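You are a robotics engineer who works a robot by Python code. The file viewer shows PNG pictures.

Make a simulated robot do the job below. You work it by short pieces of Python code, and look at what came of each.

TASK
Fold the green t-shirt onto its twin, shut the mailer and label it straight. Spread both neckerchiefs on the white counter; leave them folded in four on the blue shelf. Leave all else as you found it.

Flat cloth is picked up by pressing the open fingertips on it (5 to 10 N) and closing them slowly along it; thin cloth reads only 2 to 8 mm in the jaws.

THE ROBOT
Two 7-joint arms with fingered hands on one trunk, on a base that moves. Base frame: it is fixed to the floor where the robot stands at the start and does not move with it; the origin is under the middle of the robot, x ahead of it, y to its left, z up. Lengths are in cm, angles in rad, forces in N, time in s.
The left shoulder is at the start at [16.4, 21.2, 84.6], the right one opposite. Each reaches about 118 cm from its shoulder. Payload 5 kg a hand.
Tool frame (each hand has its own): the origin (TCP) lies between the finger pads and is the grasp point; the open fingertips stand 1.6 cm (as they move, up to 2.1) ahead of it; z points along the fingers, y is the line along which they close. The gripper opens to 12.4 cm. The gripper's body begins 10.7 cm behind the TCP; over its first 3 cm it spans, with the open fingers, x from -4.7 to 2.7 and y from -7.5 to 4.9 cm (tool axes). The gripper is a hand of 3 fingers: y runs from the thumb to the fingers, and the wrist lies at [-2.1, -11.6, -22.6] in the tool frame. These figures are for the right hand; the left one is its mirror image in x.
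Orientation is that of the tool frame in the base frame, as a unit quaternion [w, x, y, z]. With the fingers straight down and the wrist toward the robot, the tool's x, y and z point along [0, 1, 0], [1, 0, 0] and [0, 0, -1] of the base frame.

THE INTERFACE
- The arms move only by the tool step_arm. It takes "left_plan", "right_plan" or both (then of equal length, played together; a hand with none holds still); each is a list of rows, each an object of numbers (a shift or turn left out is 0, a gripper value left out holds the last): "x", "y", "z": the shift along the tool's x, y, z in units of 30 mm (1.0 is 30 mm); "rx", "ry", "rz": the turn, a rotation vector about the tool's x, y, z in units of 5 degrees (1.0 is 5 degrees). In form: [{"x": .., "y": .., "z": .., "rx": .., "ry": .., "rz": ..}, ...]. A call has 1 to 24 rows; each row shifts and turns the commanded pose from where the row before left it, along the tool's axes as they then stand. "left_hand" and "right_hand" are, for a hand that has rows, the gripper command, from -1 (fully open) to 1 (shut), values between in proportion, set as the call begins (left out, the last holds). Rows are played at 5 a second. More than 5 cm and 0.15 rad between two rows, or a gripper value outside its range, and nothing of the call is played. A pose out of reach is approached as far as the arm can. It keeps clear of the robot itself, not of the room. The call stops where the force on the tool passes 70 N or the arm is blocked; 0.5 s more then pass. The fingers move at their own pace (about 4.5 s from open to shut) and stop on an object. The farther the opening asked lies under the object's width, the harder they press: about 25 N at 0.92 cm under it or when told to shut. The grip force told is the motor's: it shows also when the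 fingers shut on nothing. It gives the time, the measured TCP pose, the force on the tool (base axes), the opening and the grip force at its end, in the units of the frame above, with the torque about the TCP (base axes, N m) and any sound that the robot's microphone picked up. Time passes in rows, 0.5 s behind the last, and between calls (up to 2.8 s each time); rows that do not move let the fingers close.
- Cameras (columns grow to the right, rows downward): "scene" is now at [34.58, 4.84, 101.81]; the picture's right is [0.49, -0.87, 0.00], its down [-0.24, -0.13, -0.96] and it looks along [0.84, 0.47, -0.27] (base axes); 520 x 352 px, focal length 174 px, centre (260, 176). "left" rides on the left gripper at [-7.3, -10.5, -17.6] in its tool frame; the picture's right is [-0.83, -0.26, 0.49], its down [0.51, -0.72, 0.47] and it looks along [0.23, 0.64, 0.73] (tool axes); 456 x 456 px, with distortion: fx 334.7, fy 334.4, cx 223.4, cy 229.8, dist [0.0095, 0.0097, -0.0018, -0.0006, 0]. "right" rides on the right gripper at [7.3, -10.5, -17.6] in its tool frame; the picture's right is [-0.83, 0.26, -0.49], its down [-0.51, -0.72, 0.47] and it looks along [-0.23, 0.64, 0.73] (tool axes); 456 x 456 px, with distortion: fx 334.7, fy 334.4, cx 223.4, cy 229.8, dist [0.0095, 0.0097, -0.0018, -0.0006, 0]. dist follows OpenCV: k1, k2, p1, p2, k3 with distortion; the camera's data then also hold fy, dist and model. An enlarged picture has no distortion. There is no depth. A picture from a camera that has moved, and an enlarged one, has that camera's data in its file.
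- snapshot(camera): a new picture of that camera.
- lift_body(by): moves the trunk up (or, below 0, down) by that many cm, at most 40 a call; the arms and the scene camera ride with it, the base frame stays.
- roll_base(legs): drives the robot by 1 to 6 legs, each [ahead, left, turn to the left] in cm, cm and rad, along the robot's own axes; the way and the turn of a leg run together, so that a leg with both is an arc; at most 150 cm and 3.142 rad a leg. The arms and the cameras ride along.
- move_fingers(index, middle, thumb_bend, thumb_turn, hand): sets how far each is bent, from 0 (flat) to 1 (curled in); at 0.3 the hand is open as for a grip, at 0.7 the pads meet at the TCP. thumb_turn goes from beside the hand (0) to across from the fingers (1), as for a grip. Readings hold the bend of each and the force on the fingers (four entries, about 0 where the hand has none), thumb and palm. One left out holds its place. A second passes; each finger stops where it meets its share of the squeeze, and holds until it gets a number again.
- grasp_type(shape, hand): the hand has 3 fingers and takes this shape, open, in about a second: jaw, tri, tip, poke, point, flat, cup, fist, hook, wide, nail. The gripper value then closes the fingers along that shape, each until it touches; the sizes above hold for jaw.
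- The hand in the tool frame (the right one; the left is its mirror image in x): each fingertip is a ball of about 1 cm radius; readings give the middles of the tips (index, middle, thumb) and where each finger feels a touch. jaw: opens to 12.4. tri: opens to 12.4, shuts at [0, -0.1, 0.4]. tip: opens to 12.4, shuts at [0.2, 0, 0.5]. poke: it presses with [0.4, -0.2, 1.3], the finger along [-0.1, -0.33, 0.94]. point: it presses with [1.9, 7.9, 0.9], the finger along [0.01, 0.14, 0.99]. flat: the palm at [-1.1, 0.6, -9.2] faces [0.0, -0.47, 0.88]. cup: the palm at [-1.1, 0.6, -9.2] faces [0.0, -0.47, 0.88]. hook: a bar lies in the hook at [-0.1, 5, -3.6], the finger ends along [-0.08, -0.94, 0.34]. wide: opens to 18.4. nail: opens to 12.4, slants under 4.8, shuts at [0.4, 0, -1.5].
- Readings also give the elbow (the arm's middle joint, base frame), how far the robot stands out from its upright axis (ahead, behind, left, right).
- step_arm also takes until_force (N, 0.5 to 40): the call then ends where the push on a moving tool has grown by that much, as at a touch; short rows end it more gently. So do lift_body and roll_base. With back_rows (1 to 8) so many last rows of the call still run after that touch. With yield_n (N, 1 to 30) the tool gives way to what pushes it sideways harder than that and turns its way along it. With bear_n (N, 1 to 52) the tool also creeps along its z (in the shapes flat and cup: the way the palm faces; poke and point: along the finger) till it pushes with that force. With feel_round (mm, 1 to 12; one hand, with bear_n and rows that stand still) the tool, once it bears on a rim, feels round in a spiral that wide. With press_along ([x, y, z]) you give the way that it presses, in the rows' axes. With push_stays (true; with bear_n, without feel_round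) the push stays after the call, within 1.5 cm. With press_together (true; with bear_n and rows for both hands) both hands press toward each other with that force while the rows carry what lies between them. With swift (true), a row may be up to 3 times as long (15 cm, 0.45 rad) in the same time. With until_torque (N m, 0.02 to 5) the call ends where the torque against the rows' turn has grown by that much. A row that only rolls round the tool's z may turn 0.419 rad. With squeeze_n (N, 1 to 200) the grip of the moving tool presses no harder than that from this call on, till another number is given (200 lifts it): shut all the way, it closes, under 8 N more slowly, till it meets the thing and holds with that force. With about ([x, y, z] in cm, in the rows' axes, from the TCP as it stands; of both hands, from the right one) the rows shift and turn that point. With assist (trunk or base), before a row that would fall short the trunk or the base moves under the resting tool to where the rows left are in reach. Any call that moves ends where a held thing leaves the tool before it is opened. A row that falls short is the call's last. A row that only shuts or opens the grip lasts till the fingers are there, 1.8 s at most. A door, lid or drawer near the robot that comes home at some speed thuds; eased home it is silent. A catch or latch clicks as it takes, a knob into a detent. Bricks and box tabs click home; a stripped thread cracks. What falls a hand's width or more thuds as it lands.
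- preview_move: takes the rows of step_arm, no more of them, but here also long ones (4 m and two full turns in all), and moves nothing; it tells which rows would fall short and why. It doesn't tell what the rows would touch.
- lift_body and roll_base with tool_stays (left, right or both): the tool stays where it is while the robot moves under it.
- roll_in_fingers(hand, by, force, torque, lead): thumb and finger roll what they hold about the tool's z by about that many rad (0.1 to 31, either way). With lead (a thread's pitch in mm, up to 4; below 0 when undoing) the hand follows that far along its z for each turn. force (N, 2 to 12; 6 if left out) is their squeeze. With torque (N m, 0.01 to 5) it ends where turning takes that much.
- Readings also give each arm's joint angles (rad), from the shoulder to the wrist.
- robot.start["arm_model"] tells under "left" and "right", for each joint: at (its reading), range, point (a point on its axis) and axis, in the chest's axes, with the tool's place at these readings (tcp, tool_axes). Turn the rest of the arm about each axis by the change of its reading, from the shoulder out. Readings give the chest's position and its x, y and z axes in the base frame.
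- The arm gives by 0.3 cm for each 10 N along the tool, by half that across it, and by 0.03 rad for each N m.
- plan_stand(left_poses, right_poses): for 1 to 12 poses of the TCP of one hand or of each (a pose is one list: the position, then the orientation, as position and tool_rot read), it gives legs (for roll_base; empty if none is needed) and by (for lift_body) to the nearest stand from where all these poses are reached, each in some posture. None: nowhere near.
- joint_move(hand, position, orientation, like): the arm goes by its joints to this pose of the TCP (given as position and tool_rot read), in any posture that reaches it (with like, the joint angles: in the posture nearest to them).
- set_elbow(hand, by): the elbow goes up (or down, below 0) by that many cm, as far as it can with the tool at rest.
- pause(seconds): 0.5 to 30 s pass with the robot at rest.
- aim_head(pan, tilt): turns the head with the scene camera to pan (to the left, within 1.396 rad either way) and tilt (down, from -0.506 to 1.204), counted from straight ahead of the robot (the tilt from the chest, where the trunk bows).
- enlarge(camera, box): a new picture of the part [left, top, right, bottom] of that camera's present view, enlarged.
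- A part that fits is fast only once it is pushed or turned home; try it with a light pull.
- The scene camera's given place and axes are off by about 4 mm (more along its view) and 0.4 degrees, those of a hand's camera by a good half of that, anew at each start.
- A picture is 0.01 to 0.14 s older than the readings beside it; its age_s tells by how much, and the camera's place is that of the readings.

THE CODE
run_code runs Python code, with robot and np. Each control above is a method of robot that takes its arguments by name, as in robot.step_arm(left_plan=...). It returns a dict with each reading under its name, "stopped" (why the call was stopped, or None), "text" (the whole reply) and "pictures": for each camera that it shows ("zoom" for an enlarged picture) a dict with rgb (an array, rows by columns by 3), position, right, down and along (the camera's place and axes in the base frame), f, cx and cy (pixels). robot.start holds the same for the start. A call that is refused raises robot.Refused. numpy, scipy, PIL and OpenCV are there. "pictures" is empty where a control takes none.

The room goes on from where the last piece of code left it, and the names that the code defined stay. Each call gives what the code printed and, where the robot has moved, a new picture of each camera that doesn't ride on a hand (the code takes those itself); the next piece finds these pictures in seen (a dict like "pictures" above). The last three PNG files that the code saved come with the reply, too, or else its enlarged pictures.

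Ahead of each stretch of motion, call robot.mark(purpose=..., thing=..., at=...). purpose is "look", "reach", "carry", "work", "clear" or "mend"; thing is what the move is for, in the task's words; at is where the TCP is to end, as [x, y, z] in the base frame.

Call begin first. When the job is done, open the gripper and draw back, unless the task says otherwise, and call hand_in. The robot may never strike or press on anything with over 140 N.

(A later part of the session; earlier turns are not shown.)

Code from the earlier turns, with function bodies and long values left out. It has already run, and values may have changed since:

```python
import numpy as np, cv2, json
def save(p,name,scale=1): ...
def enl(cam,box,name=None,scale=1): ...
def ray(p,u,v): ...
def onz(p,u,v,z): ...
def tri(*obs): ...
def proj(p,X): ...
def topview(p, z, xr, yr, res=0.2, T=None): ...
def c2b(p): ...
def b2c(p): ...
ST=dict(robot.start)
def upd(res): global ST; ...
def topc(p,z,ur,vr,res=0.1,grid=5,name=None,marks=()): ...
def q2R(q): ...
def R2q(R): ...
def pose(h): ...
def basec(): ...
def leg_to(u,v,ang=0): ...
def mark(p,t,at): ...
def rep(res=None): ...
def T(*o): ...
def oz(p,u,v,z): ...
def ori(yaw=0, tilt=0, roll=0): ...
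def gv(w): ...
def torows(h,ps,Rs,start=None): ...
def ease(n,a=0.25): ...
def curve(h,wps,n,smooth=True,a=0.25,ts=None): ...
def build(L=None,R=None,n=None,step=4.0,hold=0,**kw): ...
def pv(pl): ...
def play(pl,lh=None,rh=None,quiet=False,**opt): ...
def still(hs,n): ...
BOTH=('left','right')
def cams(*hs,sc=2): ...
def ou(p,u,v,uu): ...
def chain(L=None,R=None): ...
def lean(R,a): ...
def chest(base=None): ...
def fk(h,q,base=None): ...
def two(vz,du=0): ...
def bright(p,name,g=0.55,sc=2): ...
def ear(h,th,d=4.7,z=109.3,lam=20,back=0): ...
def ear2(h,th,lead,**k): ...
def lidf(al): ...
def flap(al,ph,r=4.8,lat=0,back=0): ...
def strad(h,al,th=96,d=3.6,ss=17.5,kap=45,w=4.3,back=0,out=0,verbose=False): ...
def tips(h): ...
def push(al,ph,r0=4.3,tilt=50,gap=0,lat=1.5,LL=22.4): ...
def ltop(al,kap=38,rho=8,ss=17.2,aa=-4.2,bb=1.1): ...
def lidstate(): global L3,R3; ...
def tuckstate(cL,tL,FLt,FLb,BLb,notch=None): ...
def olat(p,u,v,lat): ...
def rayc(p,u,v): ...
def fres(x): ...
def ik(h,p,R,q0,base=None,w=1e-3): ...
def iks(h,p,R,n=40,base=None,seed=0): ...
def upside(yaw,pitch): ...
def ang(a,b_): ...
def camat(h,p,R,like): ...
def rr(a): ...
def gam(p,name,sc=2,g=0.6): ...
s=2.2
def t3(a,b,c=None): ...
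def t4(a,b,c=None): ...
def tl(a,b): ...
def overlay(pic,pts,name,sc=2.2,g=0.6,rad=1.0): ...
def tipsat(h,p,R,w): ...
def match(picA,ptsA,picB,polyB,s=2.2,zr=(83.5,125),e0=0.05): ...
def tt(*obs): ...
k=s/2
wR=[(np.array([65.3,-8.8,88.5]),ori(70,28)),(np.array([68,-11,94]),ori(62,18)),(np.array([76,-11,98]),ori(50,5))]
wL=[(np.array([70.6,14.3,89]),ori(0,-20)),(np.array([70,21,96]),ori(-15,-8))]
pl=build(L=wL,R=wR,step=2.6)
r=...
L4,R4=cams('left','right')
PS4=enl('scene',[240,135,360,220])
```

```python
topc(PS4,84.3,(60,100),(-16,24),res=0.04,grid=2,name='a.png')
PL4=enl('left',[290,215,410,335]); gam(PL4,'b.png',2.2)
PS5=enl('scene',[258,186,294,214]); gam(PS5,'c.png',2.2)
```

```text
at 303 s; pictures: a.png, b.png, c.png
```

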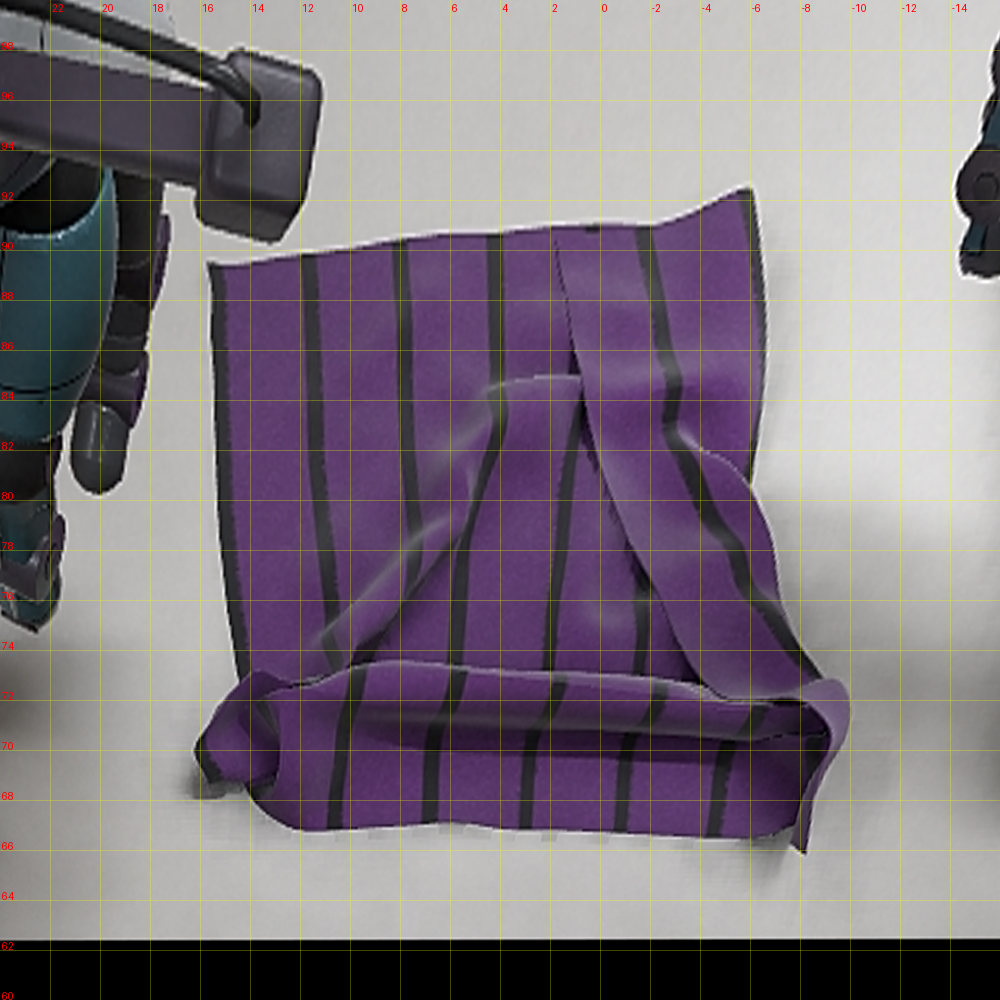

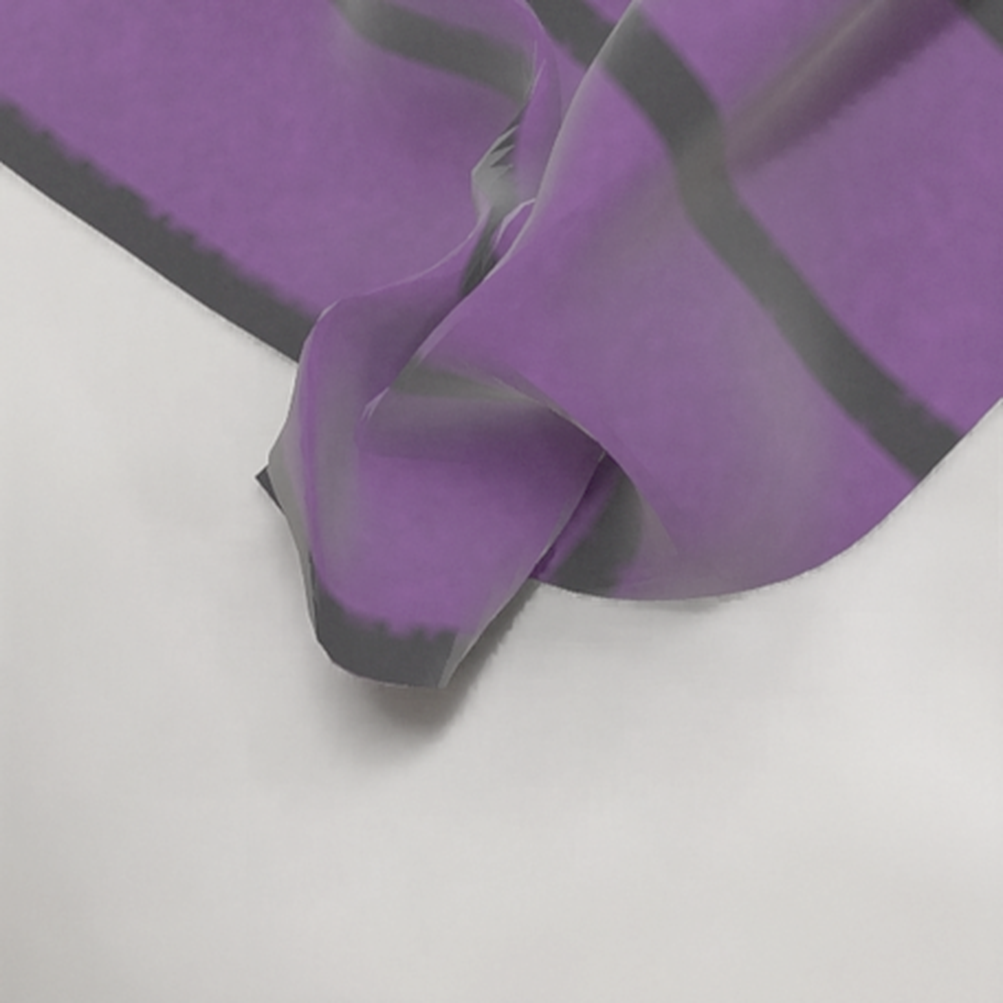

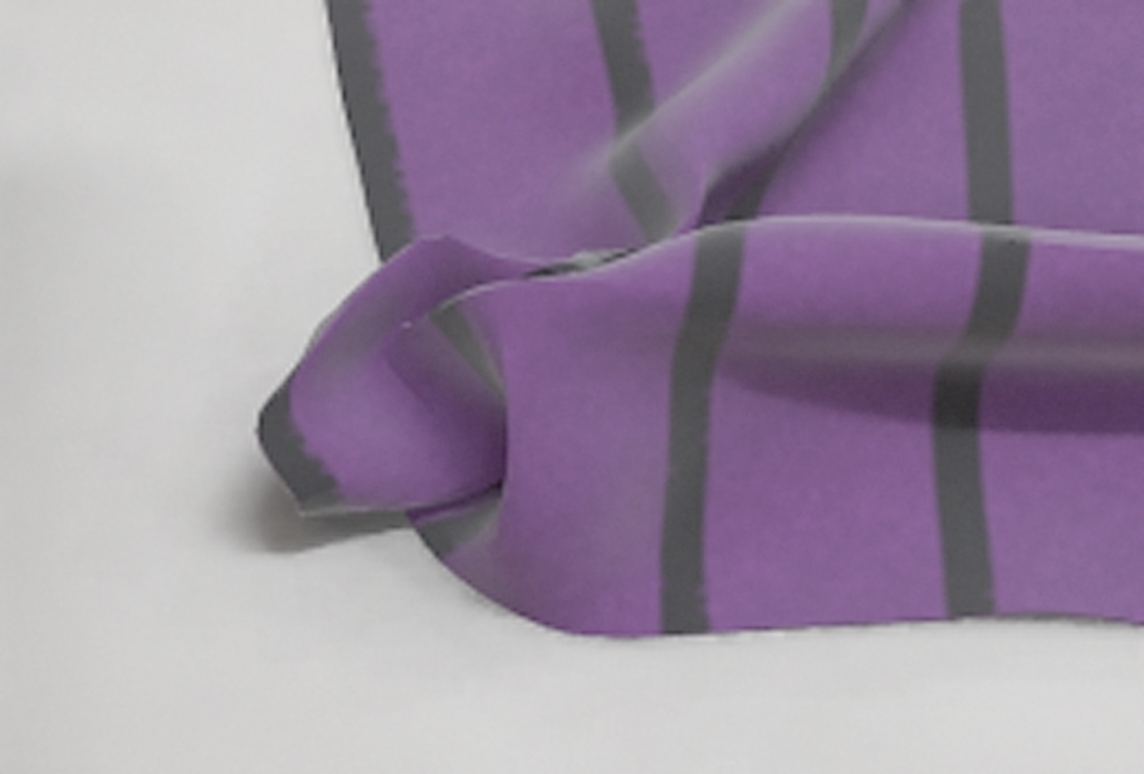

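```python
print('B',tt((PS5,303,515),(PL4,443,686)))
print('stripe0'); match(PL4,[(380,680),(330,655),(315,600),(290,520),(270,460)],PS5,[(303,515),(275,470),(257,430),(275,390),(320,330)],zr=(83.5,92))
print('BC'); match(PL4,[(480,635),(530,570),(600,460)],PS5,[(303,515),(400,510),(500,487)],zr=(83.5,92))
print('Z tip',oz(PL4,257/s,477/s,84.4))
print('peak',tt((PS5,445,237),(PL4,330,305)),'crease',tt((PS5,405,325),(PL4,368,410)))
print('pleat',tt((PS5,408,520),(PL4,535,578)))
print('flap edge'); match(L4,[(590*k,168*k),(640*k,182*k),(690*k,196*k),(760*k,209*k),(830*k,214*k),(900*k,215*k)],PS4,[(533,253),(555,315),(577,360),(610,415),(655,475),(700,530),(740,562),(830,568)],zr=(83.5,92))
print('ridge',tt((PS4,592,555),(L4,890*k,312*k)),tt((PS4,495,543),(L4,803*k,373*k)))
print('C',tt((PS4,867,695),(R4,0*k,690*k)))
```

```text
B (array([67.9, 15.5, 85.4]), [0.17, 0.17])
stripe0
(380, 680) [68.6 15.6 84.2] 0.0 [303. 515.]
(330, 655) [69.3 15.8 83.8] 0.0 [288. 490.]
(315, 600) [68.6 15.7 88. ] 0.0 [298. 359.]
(290, 520) [69.6 15.3 87.2] 0.04 [319. 331.]
(270, 460) [70.8 15.1 85.5] 0.17 [320. 330.]
BC
(480, 635) [68.  14.7 85.3] 0.0 [369. 512.]
(530, 570) [68.2 13.9 85.3] 0.0 [431. 503.]
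(600, 460) [68.5 12.8 85.2] 0.19 [499. 487.]
Z tip [71.1  15.08 84.4 ]
peak (array([70.7, 13.6, 87.8]), [0.14, 0.14]) crease (array([70. , 14.1, 86.7]), [0.19, 0.19])
pleat (array([68.2, 14. , 84.8]), [0.19, 0.19])
flap edge
(649.0, 184.8) [87.9  2.4 86.8] 0.0 [535. 259.]
(704.0, 200.20000000000002) [83.4  2.4 88.2] 0.01 [552. 306.]
(759.0000000000001, 215.60000000000002) [80.   2.3 89.2] 0.0 [570. 346.]
(836.0000000000001, 229.9) [76.6  1.6 89.6] 0.0 [601. 401.]
(913.0000000000001, 235.4) [73.6  1.1 90.6] 0.0 [630. 442.]
(990.0000000000001, 236.50000000000003) [71.7 -0.1 90.1] 0.0 [666. 489.]
ridge (array([69.5,  2.8, 88.9]), [0.23, 0.23]) (array([70.1,  6.4, 88.9]), [0.26, 0.26])
C (array([64.9, -7.3, 86.1]), [0.08, 0.08])
at 303 s; pictures: none, as the robot has not moved
```

```python
print('A',T((L4,433/2,340/2),(R4,363/2,304/2)),oz(L4,433/2,340/2,84.3),oz(R4,363/2,304/2,84.3),oz(PS4,255/s,272/s,84.3))
print('left edge R',[np.round(oz(R4,a/2,b/2,84.3),1) for a,b in ((250,297),(150,294))],'far edge R',[np.round(oz(R4,a/2,b/2,84.3),1) for a,b in ((386,349),(410,392))])
RA=ori(90,0); pA=np.array([87.2,11.5,85.6])
RBd=ori(-70,33); th=np.array([0,-3.2,0.4]); pBt=np.array([68.5,15.0,85.5]); pB=pBt-RBd@th; print(pB, tipsat('left',pB,RBd,4.2))
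chain(L=[(pB+[0,0,4],RBd),(pB,RBd),(pB+[-3,4,0],RBd)],R=[(pA+[0,0,4],RA),(pA,RA),(pA+[5,1,1],RA)])
def cam_at(h,p,R): return p+R@np.array([7.3 if h=='right' else -7.3,-10.5,-17.6]), p+R@np.array([-2.1 if h=='right' else 2.1,-11.6,-22.6])
print(cam_at('left',pB,RBd),cam_at('right',pA,RA))
```

```text
A (array([88.91, 15.17, 84.79]), [0.07, 0.07]) [89.48 15.15 84.3 ] [89.25 15.62 84.3 ] [89.39 15.62 84.3 ]
left edge R [array([80.5, 15.1, 84.3]), array([74.3, 14.4, 84.3])] far edge R [array([89.6, 11.4, 84.3]), array([90.1,  7.6, 84.3])]
[69.34 12.68 87.58] [[69.53  9.69 88.85]
 [71.78 10.51 88.85]
 [68.5  15.   85.5 ]]
every row is in reach
left fingertips at the last pose, as now bent (base frame): [[54.5, 40.4, 88.5], [56.2, 42.2, 88.5], [51.9, 44.3, 85.8]]
right fingertips at the last pose, as now bent (base frame): [[76.9, 51.6, 86.2], [79.0, 52.5, 86.2], [79.6, 47.7, 86.4]]
(array([56.19, 27.47, 96.62]), array([ 63.78,  34.11, 100.21])) (array([ 79.9,   1. , 103.2]), array([ 89.3,  -0.1, 108.2]))
at 303 s; pictures: scene
```

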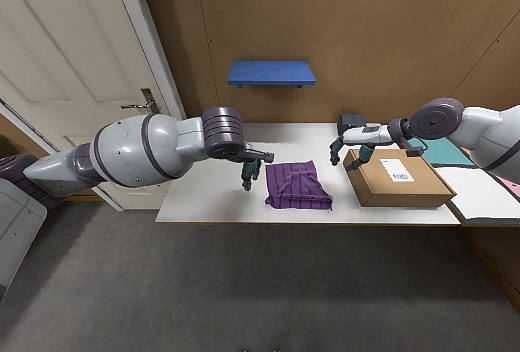

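```python
pl=build(L=[(pB+np.array([0,3,6]),ori(-50,18)),(pB+np.array([0,0,3.2]),RBd)],R=[(np.array([84,4,95]),ori(78,0)),(pA+np.array([0,0,3.5]),RA)],step=2.8)
r=pv(pl)
if 'every row is in reach' in r['text']:
    mark('reach','purple neckerchief (corners of its left edge)',pA)
    r=play(pl,lh=gv(4.2),rh=gv(4.2))
PL4=enl('left',[150,220,360,430]); overlay(PL4,tipsat('left',pB,RBd,4.2),'a.png')
PR4=enl('right',[90,190,300,400]); overlay(PR4,tipsat('right',pA,RA,4.2),'b.png')
print(tips('left'),tips('right'))
```

```text
preview 13 rows: every row is in reach
left fingertips at the last pose, as now bent (base frame): [[58.8, 38.0, 91.7], [60.6, 39.8, 91.7], [56.3, 41.9, 89.0]]
right fingertips at the last pose, as now bent (base frame): [[72.8, 48.6, 88.7], [74.9, 49.5, 88.7], [75.5, 44.6, 88.9]]
  > left joints allow a turn about the tool's z of: [4.712, -2.094]
  > right joints allow a turn about the tool's z of: [3.491, -2.443]
left p [69.33 12.63 90.74] y [ 0.29 -0.79  0.54] z [ 0.19 -0.51 -0.84] F [-2.21 -0.75  0.8 ] w 4.27 g 0.0 ff [0.0, 0.0, 0.1, 0.1, 0.0, 0.1]
right p [87.21 11.49 89.2 ] y [ 0.  1. -0.] z [ 0. -0. -1.] F [-0.18  0.08 -0.5 ] w 4.2 g 0.0 ff [0.0, 0.0, 0.0, 0.0, 0.1, 0.1]
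t 306.1 base [12.72 17.88  0.  ]
[[69.46  9.63 91.98]
 [71.81 10.51 92.02]
 [68.51 14.93 88.74]] [[86.3  14.57 88.69]
 [88.81 14.47 88.72]
 [87.2   8.25 88.87]]
at 306 s; pictures: scene, a.png, b.png
```

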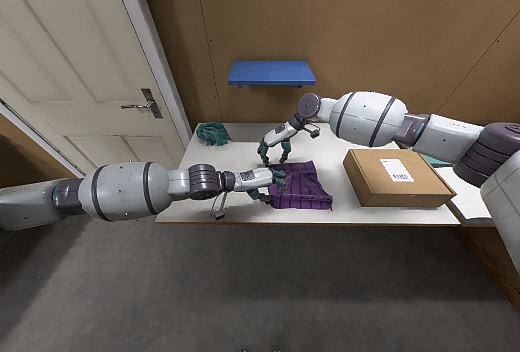

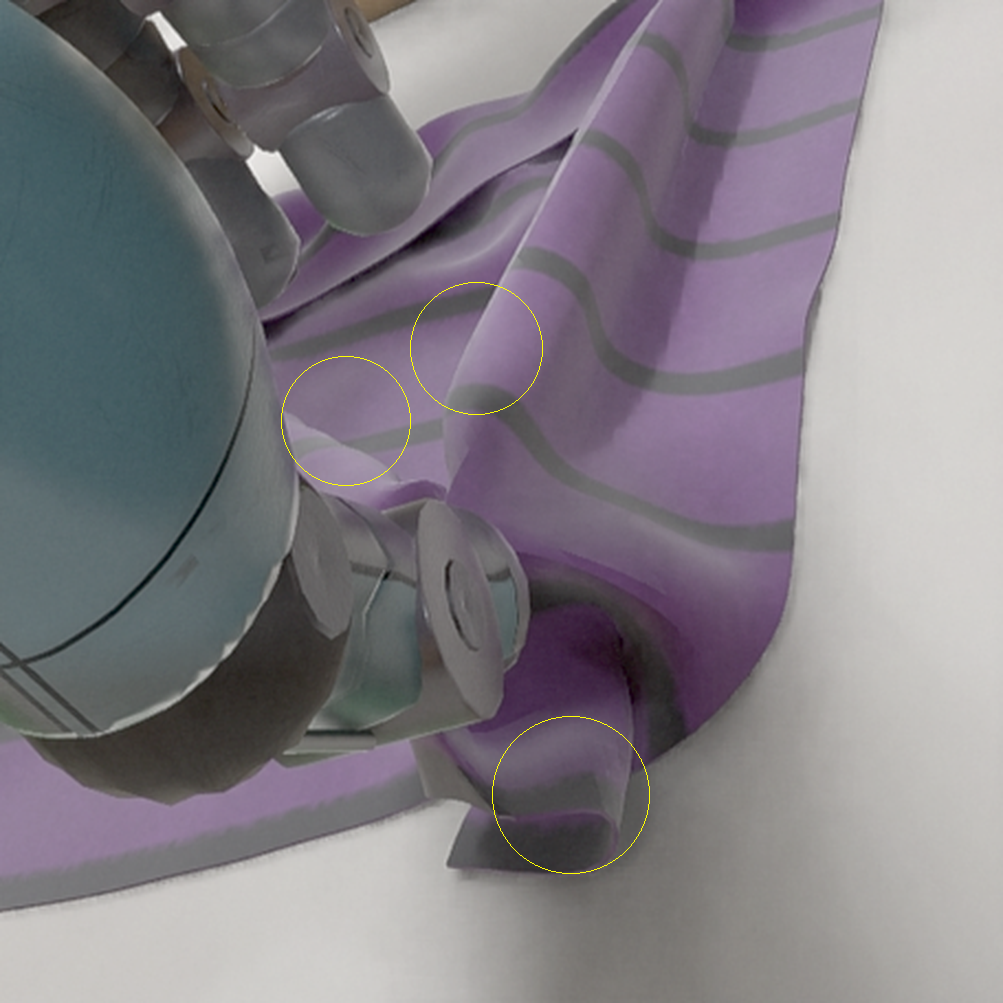

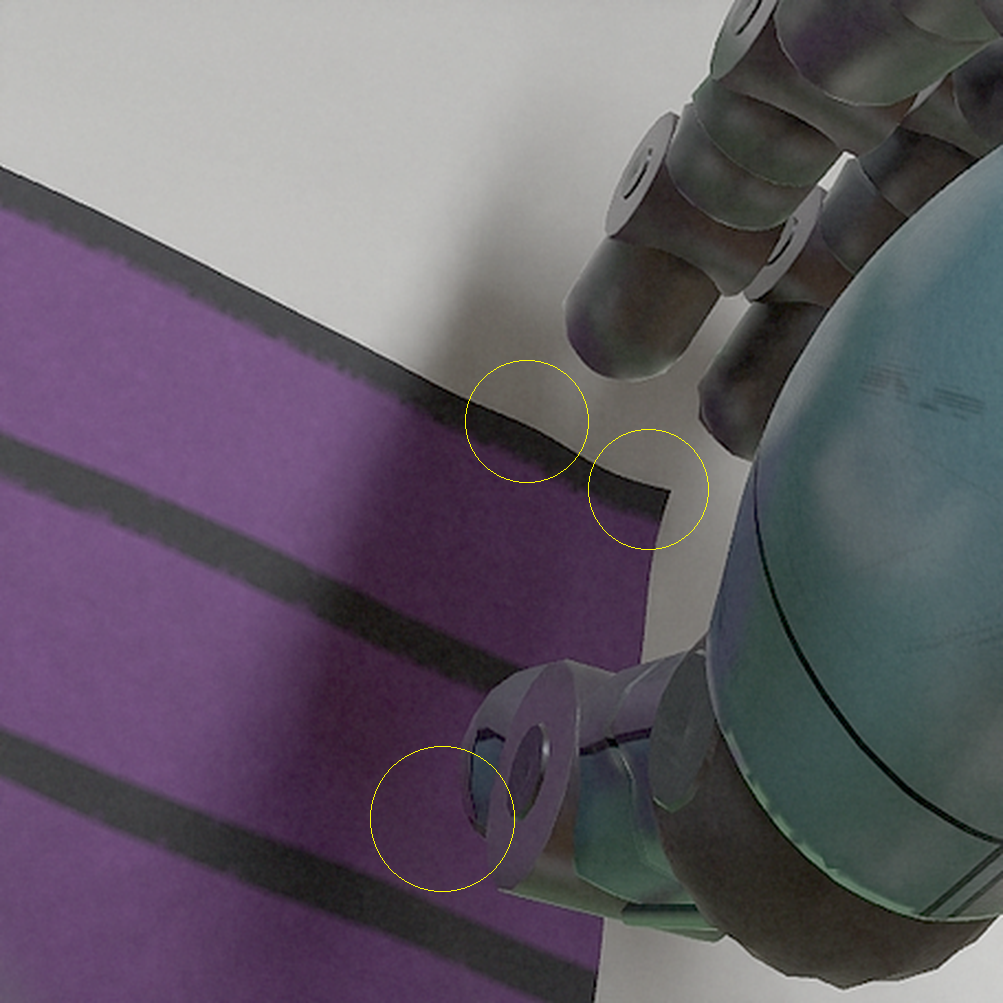

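```python
pA=np.array([86.9,11.1,86.4])
r=play(build(R=[(pA,RA)],step=1.4,hold=4),bear_n=7,quiet=True)
r=play(still(['right'],10),rh=1,bear_n=7)
Pa=enl('right',[90,190,300,400]); gam(Pa,'b.png',2.2)
wR=[(np.array([88,11.5,87.5]),RA),(np.array([97,14,88.5]),ori(62,0))]
pl=build(R=wR,step=1.8); r=pv(pl)
print(cam_at('right',*wR[-1]))
```

```text
> right joints allow a turn about the tool's z of: [3.491, -2.269]
left p [69.27 12.61 90.75] y [ 0.29 -0.79  0.54] z [ 0.19 -0.51 -0.84] F [-2.09 -0.47  0.7 ] w 4.27 g 0.1 ff [0.0, 0.0, 0.0, 0.0, 0.0, 0.1]
right p [86.96 11.05 85.49] y [ 0.  1. -0.] z [ 0. -0. -1.] F [-0.58 -1.5   6.8 ] w 0.0 g 25.2 ff [0.1, 0.0, 0.1, 0.0, 3.8, 0.0]
t 311.9 base [12.72 17.88  0.  ]
preview 9 rows: every row is in reach
right fingertips at the last pose, as now bent (base frame): [[81.3, 53.7, 87.6], [83.8, 53.1, 87.6], [82.2, 51.9, 87.5]]
(array([ 85.63,   8.16, 106.1 ]), array([ 93.41,   2.77, 111.1 ]))
at 312 s; pictures: scene, b.png
```

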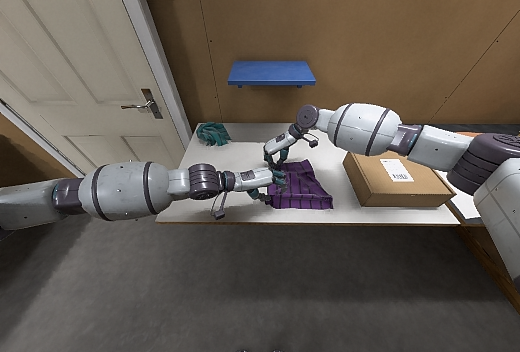

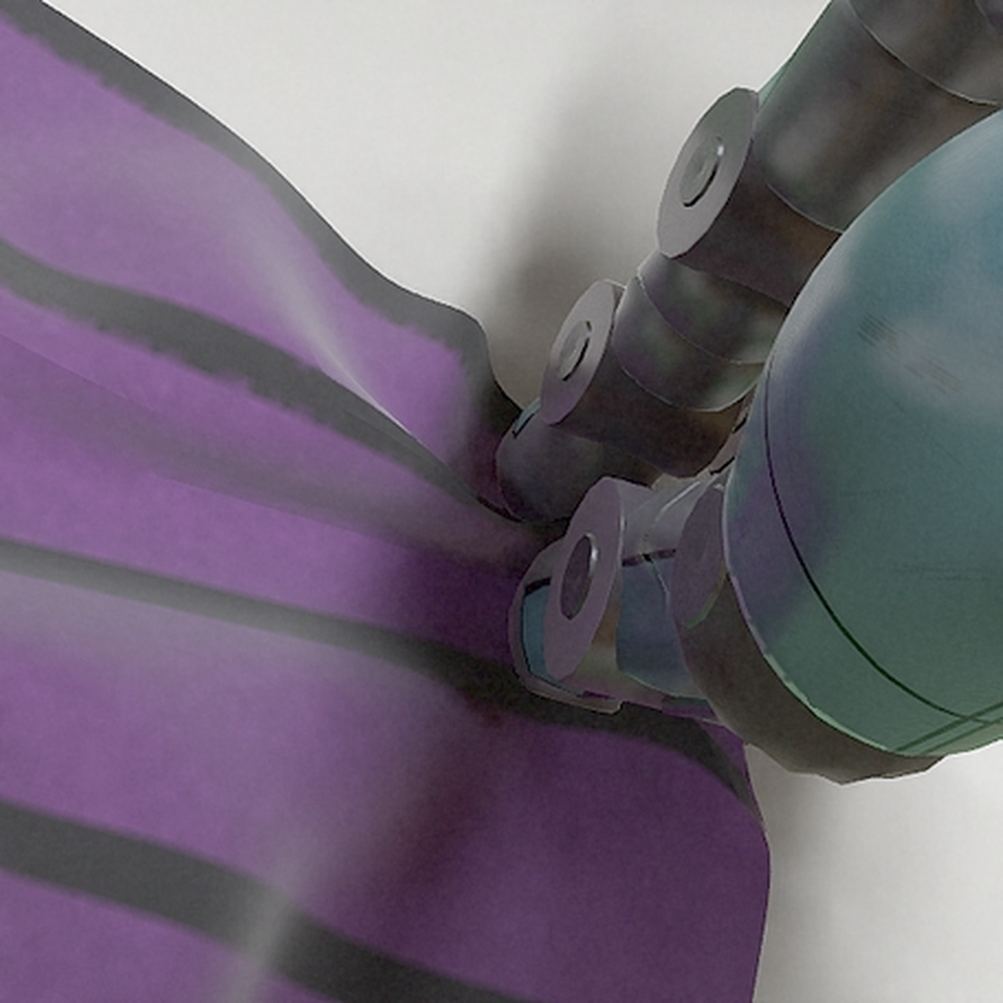

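```python
mark('work','purple neckerchief (spread it)',wR[-1][0])
r=play(pl)
L4,R4=cams('left','right')
PL4=enl('left',[150,220,360,430]); gam(PL4,'a.png',2.2)
```

```text
> right joints allow a turn about the tool's z of: [3.491, -2.269]
left p [69.33 12.61 90.72] y [ 0.29 -0.79  0.54] z [ 0.19 -0.51 -0.84] F [-2.18 -0.43  0.7 ] w 4.27 g 0.1 ff [0.0, 0.0, 0.0, 0.1, 0.1, 0.0]
right p [96.94 14.09 88.1 ] y [0.47 0.89 0.01] z [-0.    0.01 -1.  ] F [-0.01  0.22 -0.8 ] w 0.0 g 24.7 ff [0.0, 0.1, 0.1, 0.1, 0.0, 0.1]
t 314.2 base [12.72 17.88  0.  ]
at 314 s; pictures: scene, left.png, right.png, a.png
```

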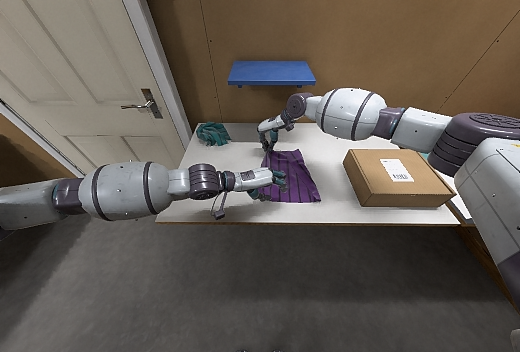

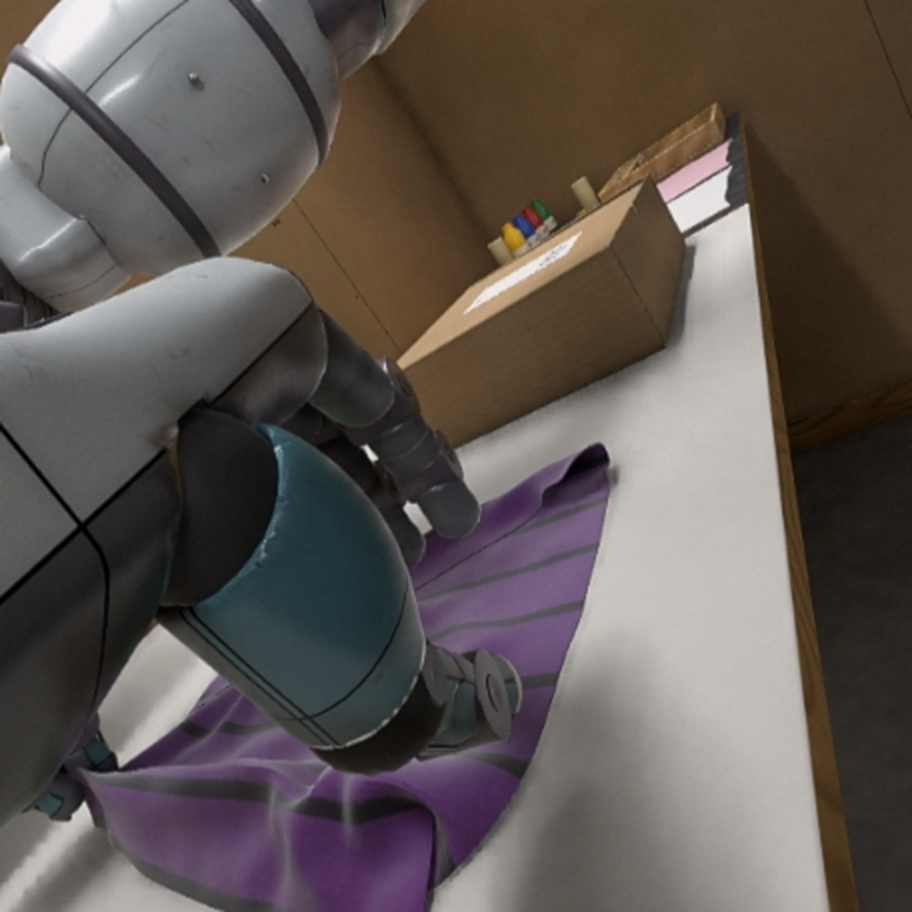

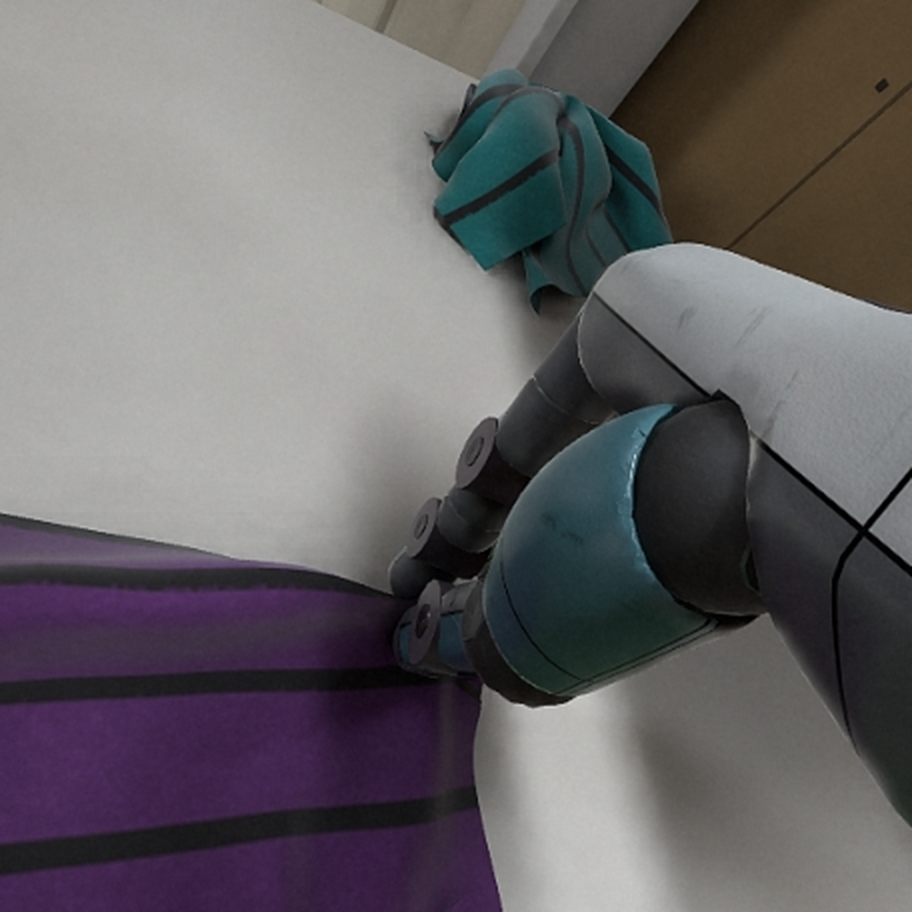

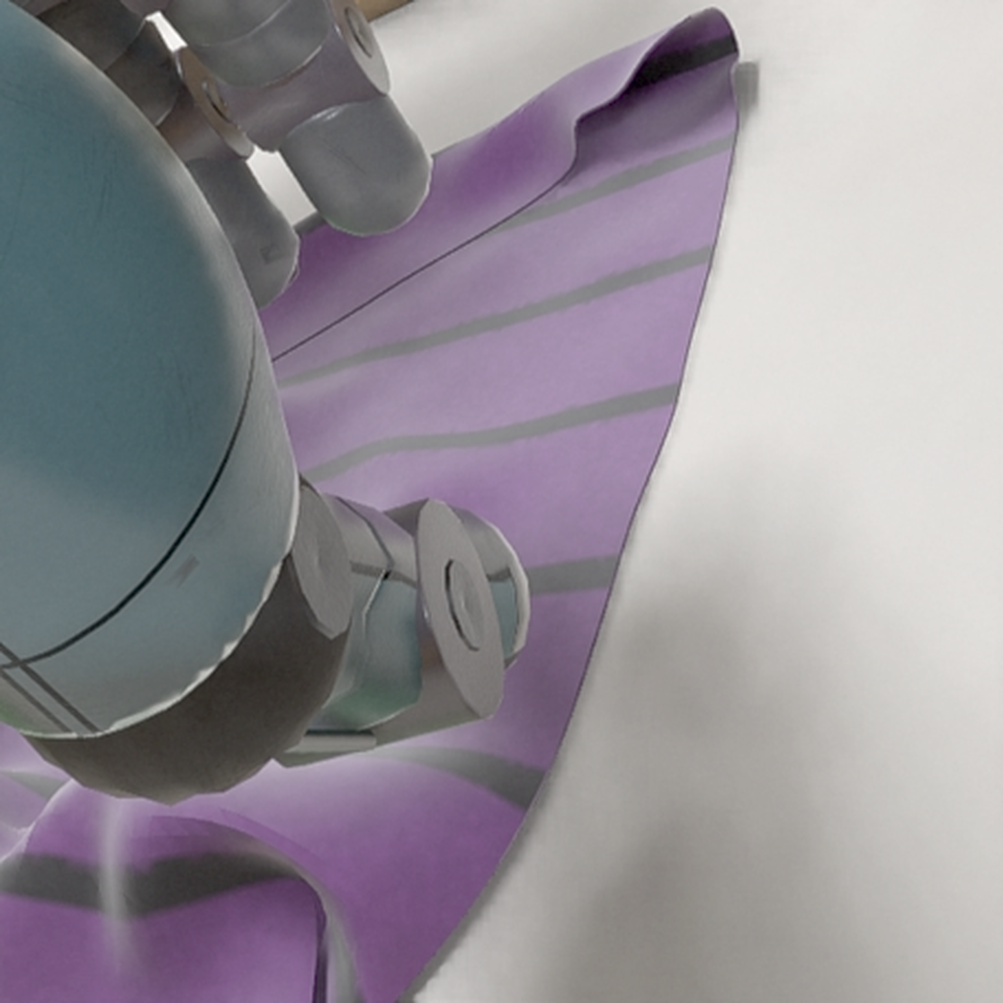

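```python
PS4=enl('scene',[235,140,335,212]); gam(PS4,'a.png',2.2)
PS5=enl('scene',[242,180,282,210]); gam(PS5,'c.png',2.2)
topc(PS4,84.3,(62,102),(-12,28),res=0.04,grid=2,name='b.png')
```

```text
at 314 s; pictures: a.png, c.png, b.png
```

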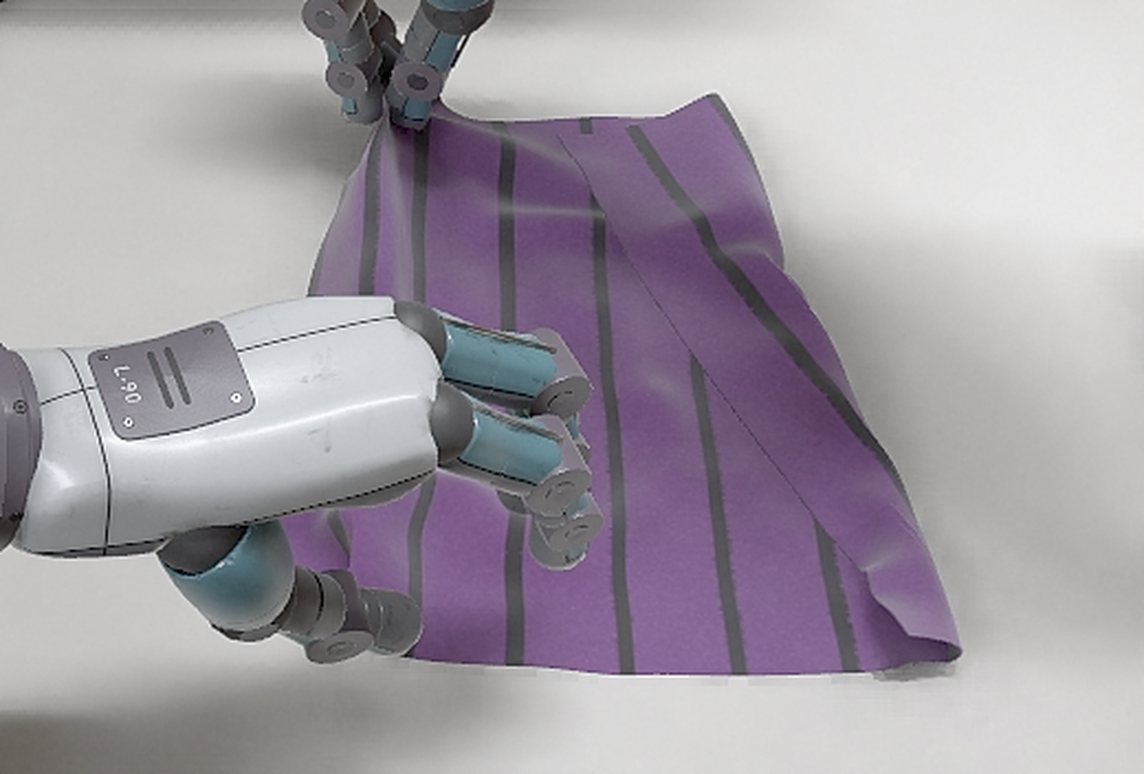

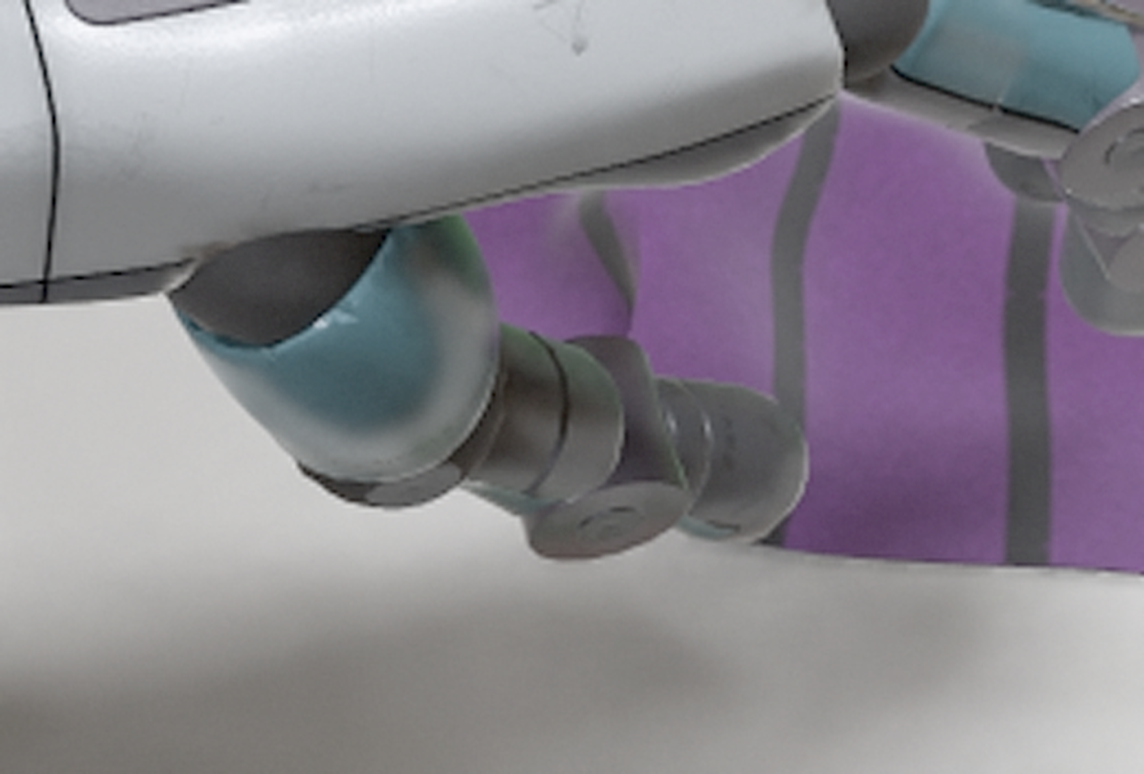

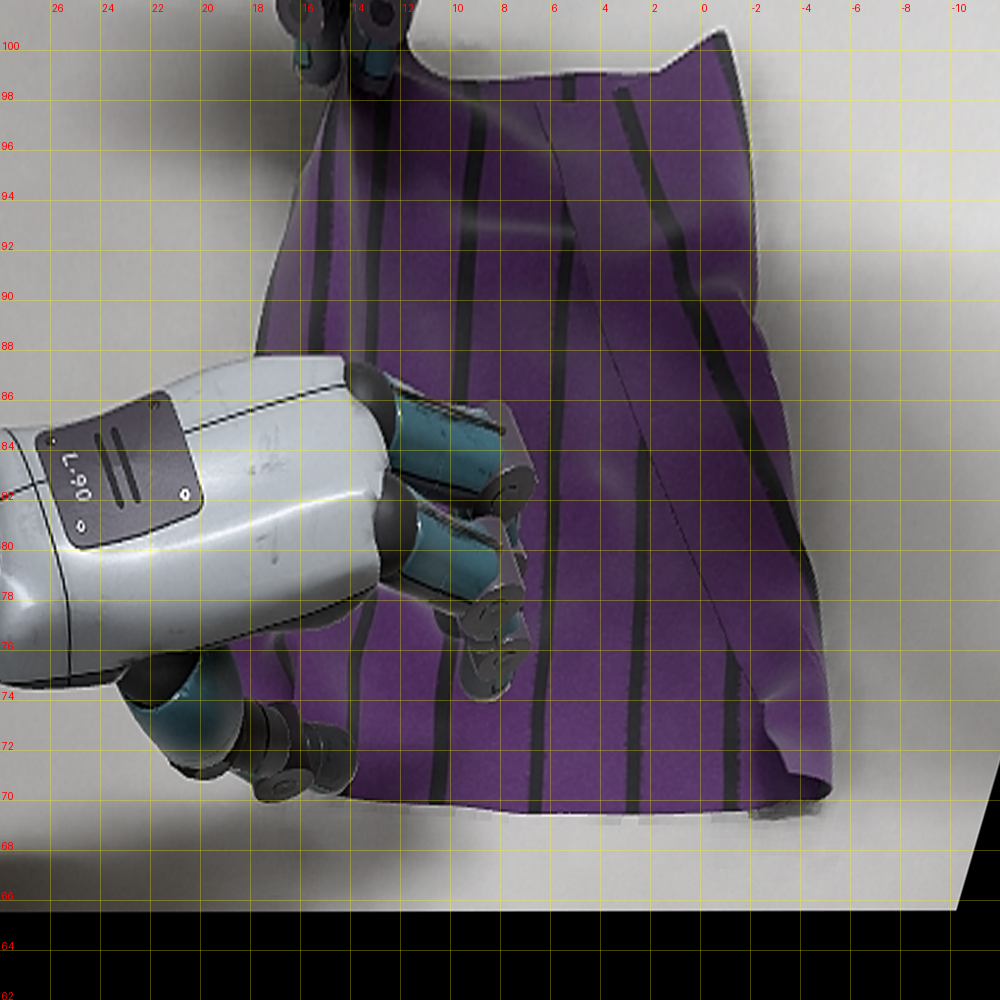

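```python
RB=ori(-88,0)
pl=build(L=[(np.array([73.5,19.5,92.5]),RB)],step=2.5); r=pv(pl)
if 'every row is in reach' in r['text']:
    mark('reach','purple neckerchief (near-left corner)',[73,18,85.6])
    r=play(pl)
L4,=cams('left')
PL4=enl('left',[190,220,400,430]); gam(PL4,'a.png',2.2)
PS5=enl('scene',[238,180,282,210]); gam(PS5,'c.png',2.2)
```

```text
preview 6 rows: every row is in reach
left fingertips at the last pose, as now bent (base frame): [[59.3, 45.2, 92.0], [61.5, 46.4, 92.0], [57.3, 51.2, 92.1]]
  > left joints allow a turn about the tool's z of: [2.793, -0.175]
left p [73.53 19.55 92.45] y [ 0.04 -1.    0.  ] z [-0. -0. -1.] F [-1.   -2.18 -0.4 ] w 4.28 g 0.0 ff [0.1, 0.0, 0.1, 0.1, 0.0, 0.1]
right p [96.92 14.09 88.07] y [0.46 0.89 0.01] z [-0.    0.01 -1.  ] F [ 0.14 -0.17 -0.3 ] w 0.0 g 24.9 ff [0.1, 0.0, 0.0, 0.0, 0.0, 0.0]
t 316.2 base [12.72 17.88  0.  ]
at 316 s; pictures: scene, left.png, a.png, c.png
```

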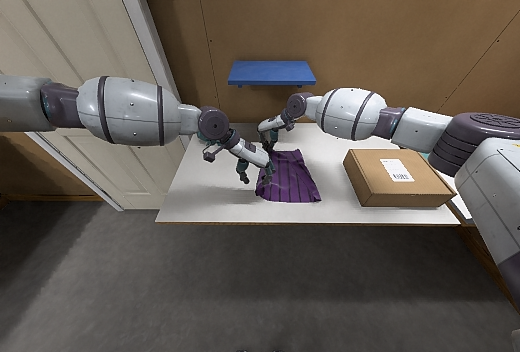

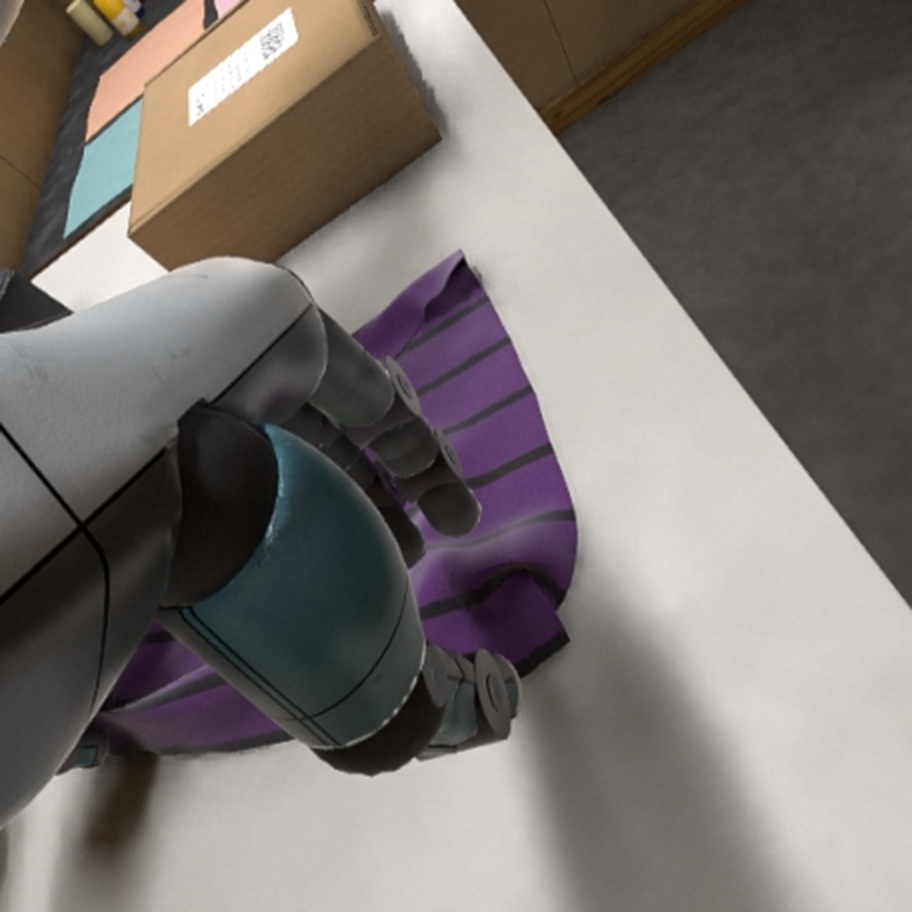

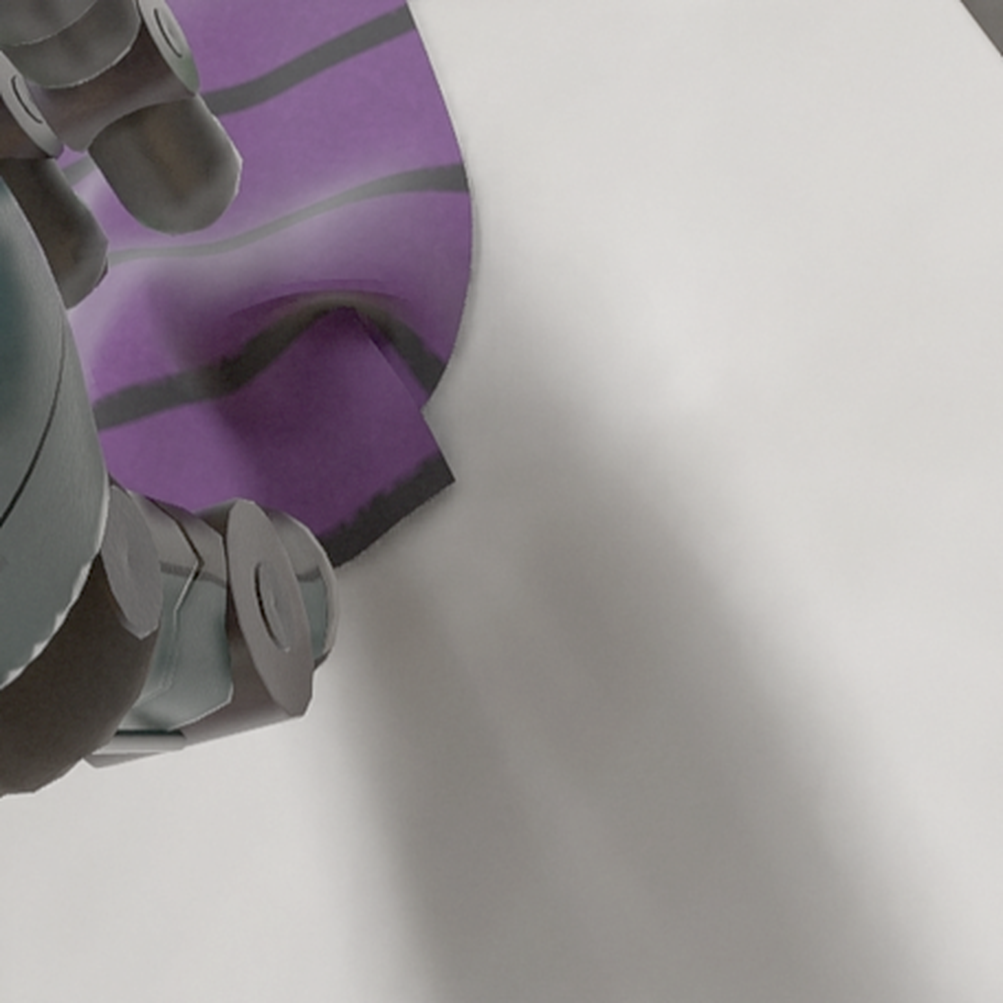

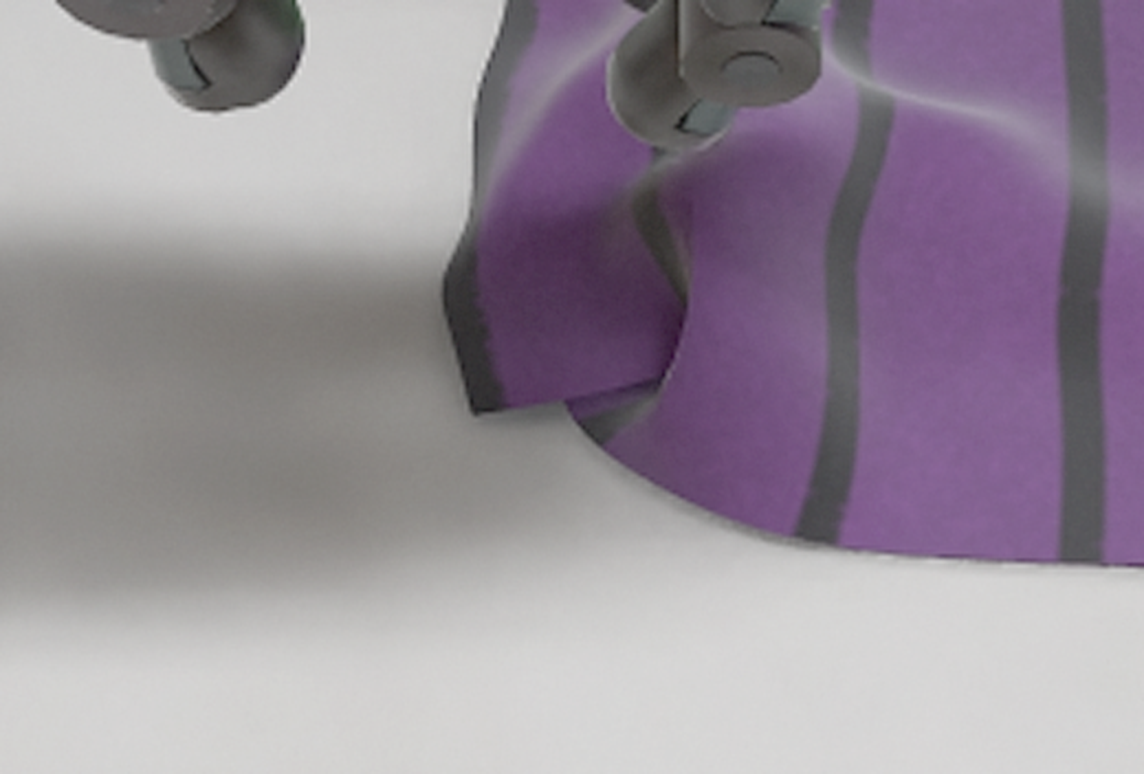

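```python
print('fold left end',tt((PS5,475,413),(PL4,455,482)),'cross',tt((PS5,565,400),(PL4,424,410)),'s1 edge',tt((PS5,598,440),(PL4,437,385)),'s2 edge',tt((PS5,815,543),(PL4,468,180)),'apex',tt((PS5,680,320),(PL4,350,305)))
print('s1 far',match(PL4,[(240,368),(170,390),(110,412)],PS5,[(690,290),(660,240),(640,200),(660,150)],zr=(83.5,90)))
topc(PS5,84.5,(68,82),(10,24),res=0.016,grid=1,name='a.png'); topc(PL4,84.5,(68,82),(10,24),res=0.016,grid=1,name='b.png')
print(ST['left_joint angles'])
```

```text
fold left end (array([72.1, 19.4, 84.8]), [0.01, 0.01]) cross (array([72.1, 18.1, 85. ]), [0.02, 0.02]) s1 edge (array([71.8, 17.5, 84.5]), [0.03, 0.03]) s2 edge (array([69.8, 14.4, 84.9]), [0.06, 0.06]) apex (array([72.4, 16.4, 86.6]), [0.1, 0.1])
(240, 368) [74.4 16.9 86.9] 0.0 [643. 206.]
(170, 390) [75.8 16.6 86.6] 0.1 [660. 150.]
(110, 412) [76.8 16.4 86. ] 0.57 [660. 150.]
s1 far [array([74.37, 16.88, 86.91]), array([75.76, 16.57, 86.64]), array([76.84, 16.37, 85.95])]
[2.183, 0.735, -1.997, 1.962, 1.897, -0.637, -0.543]
at 316 s; pictures: a.png, b.png
```

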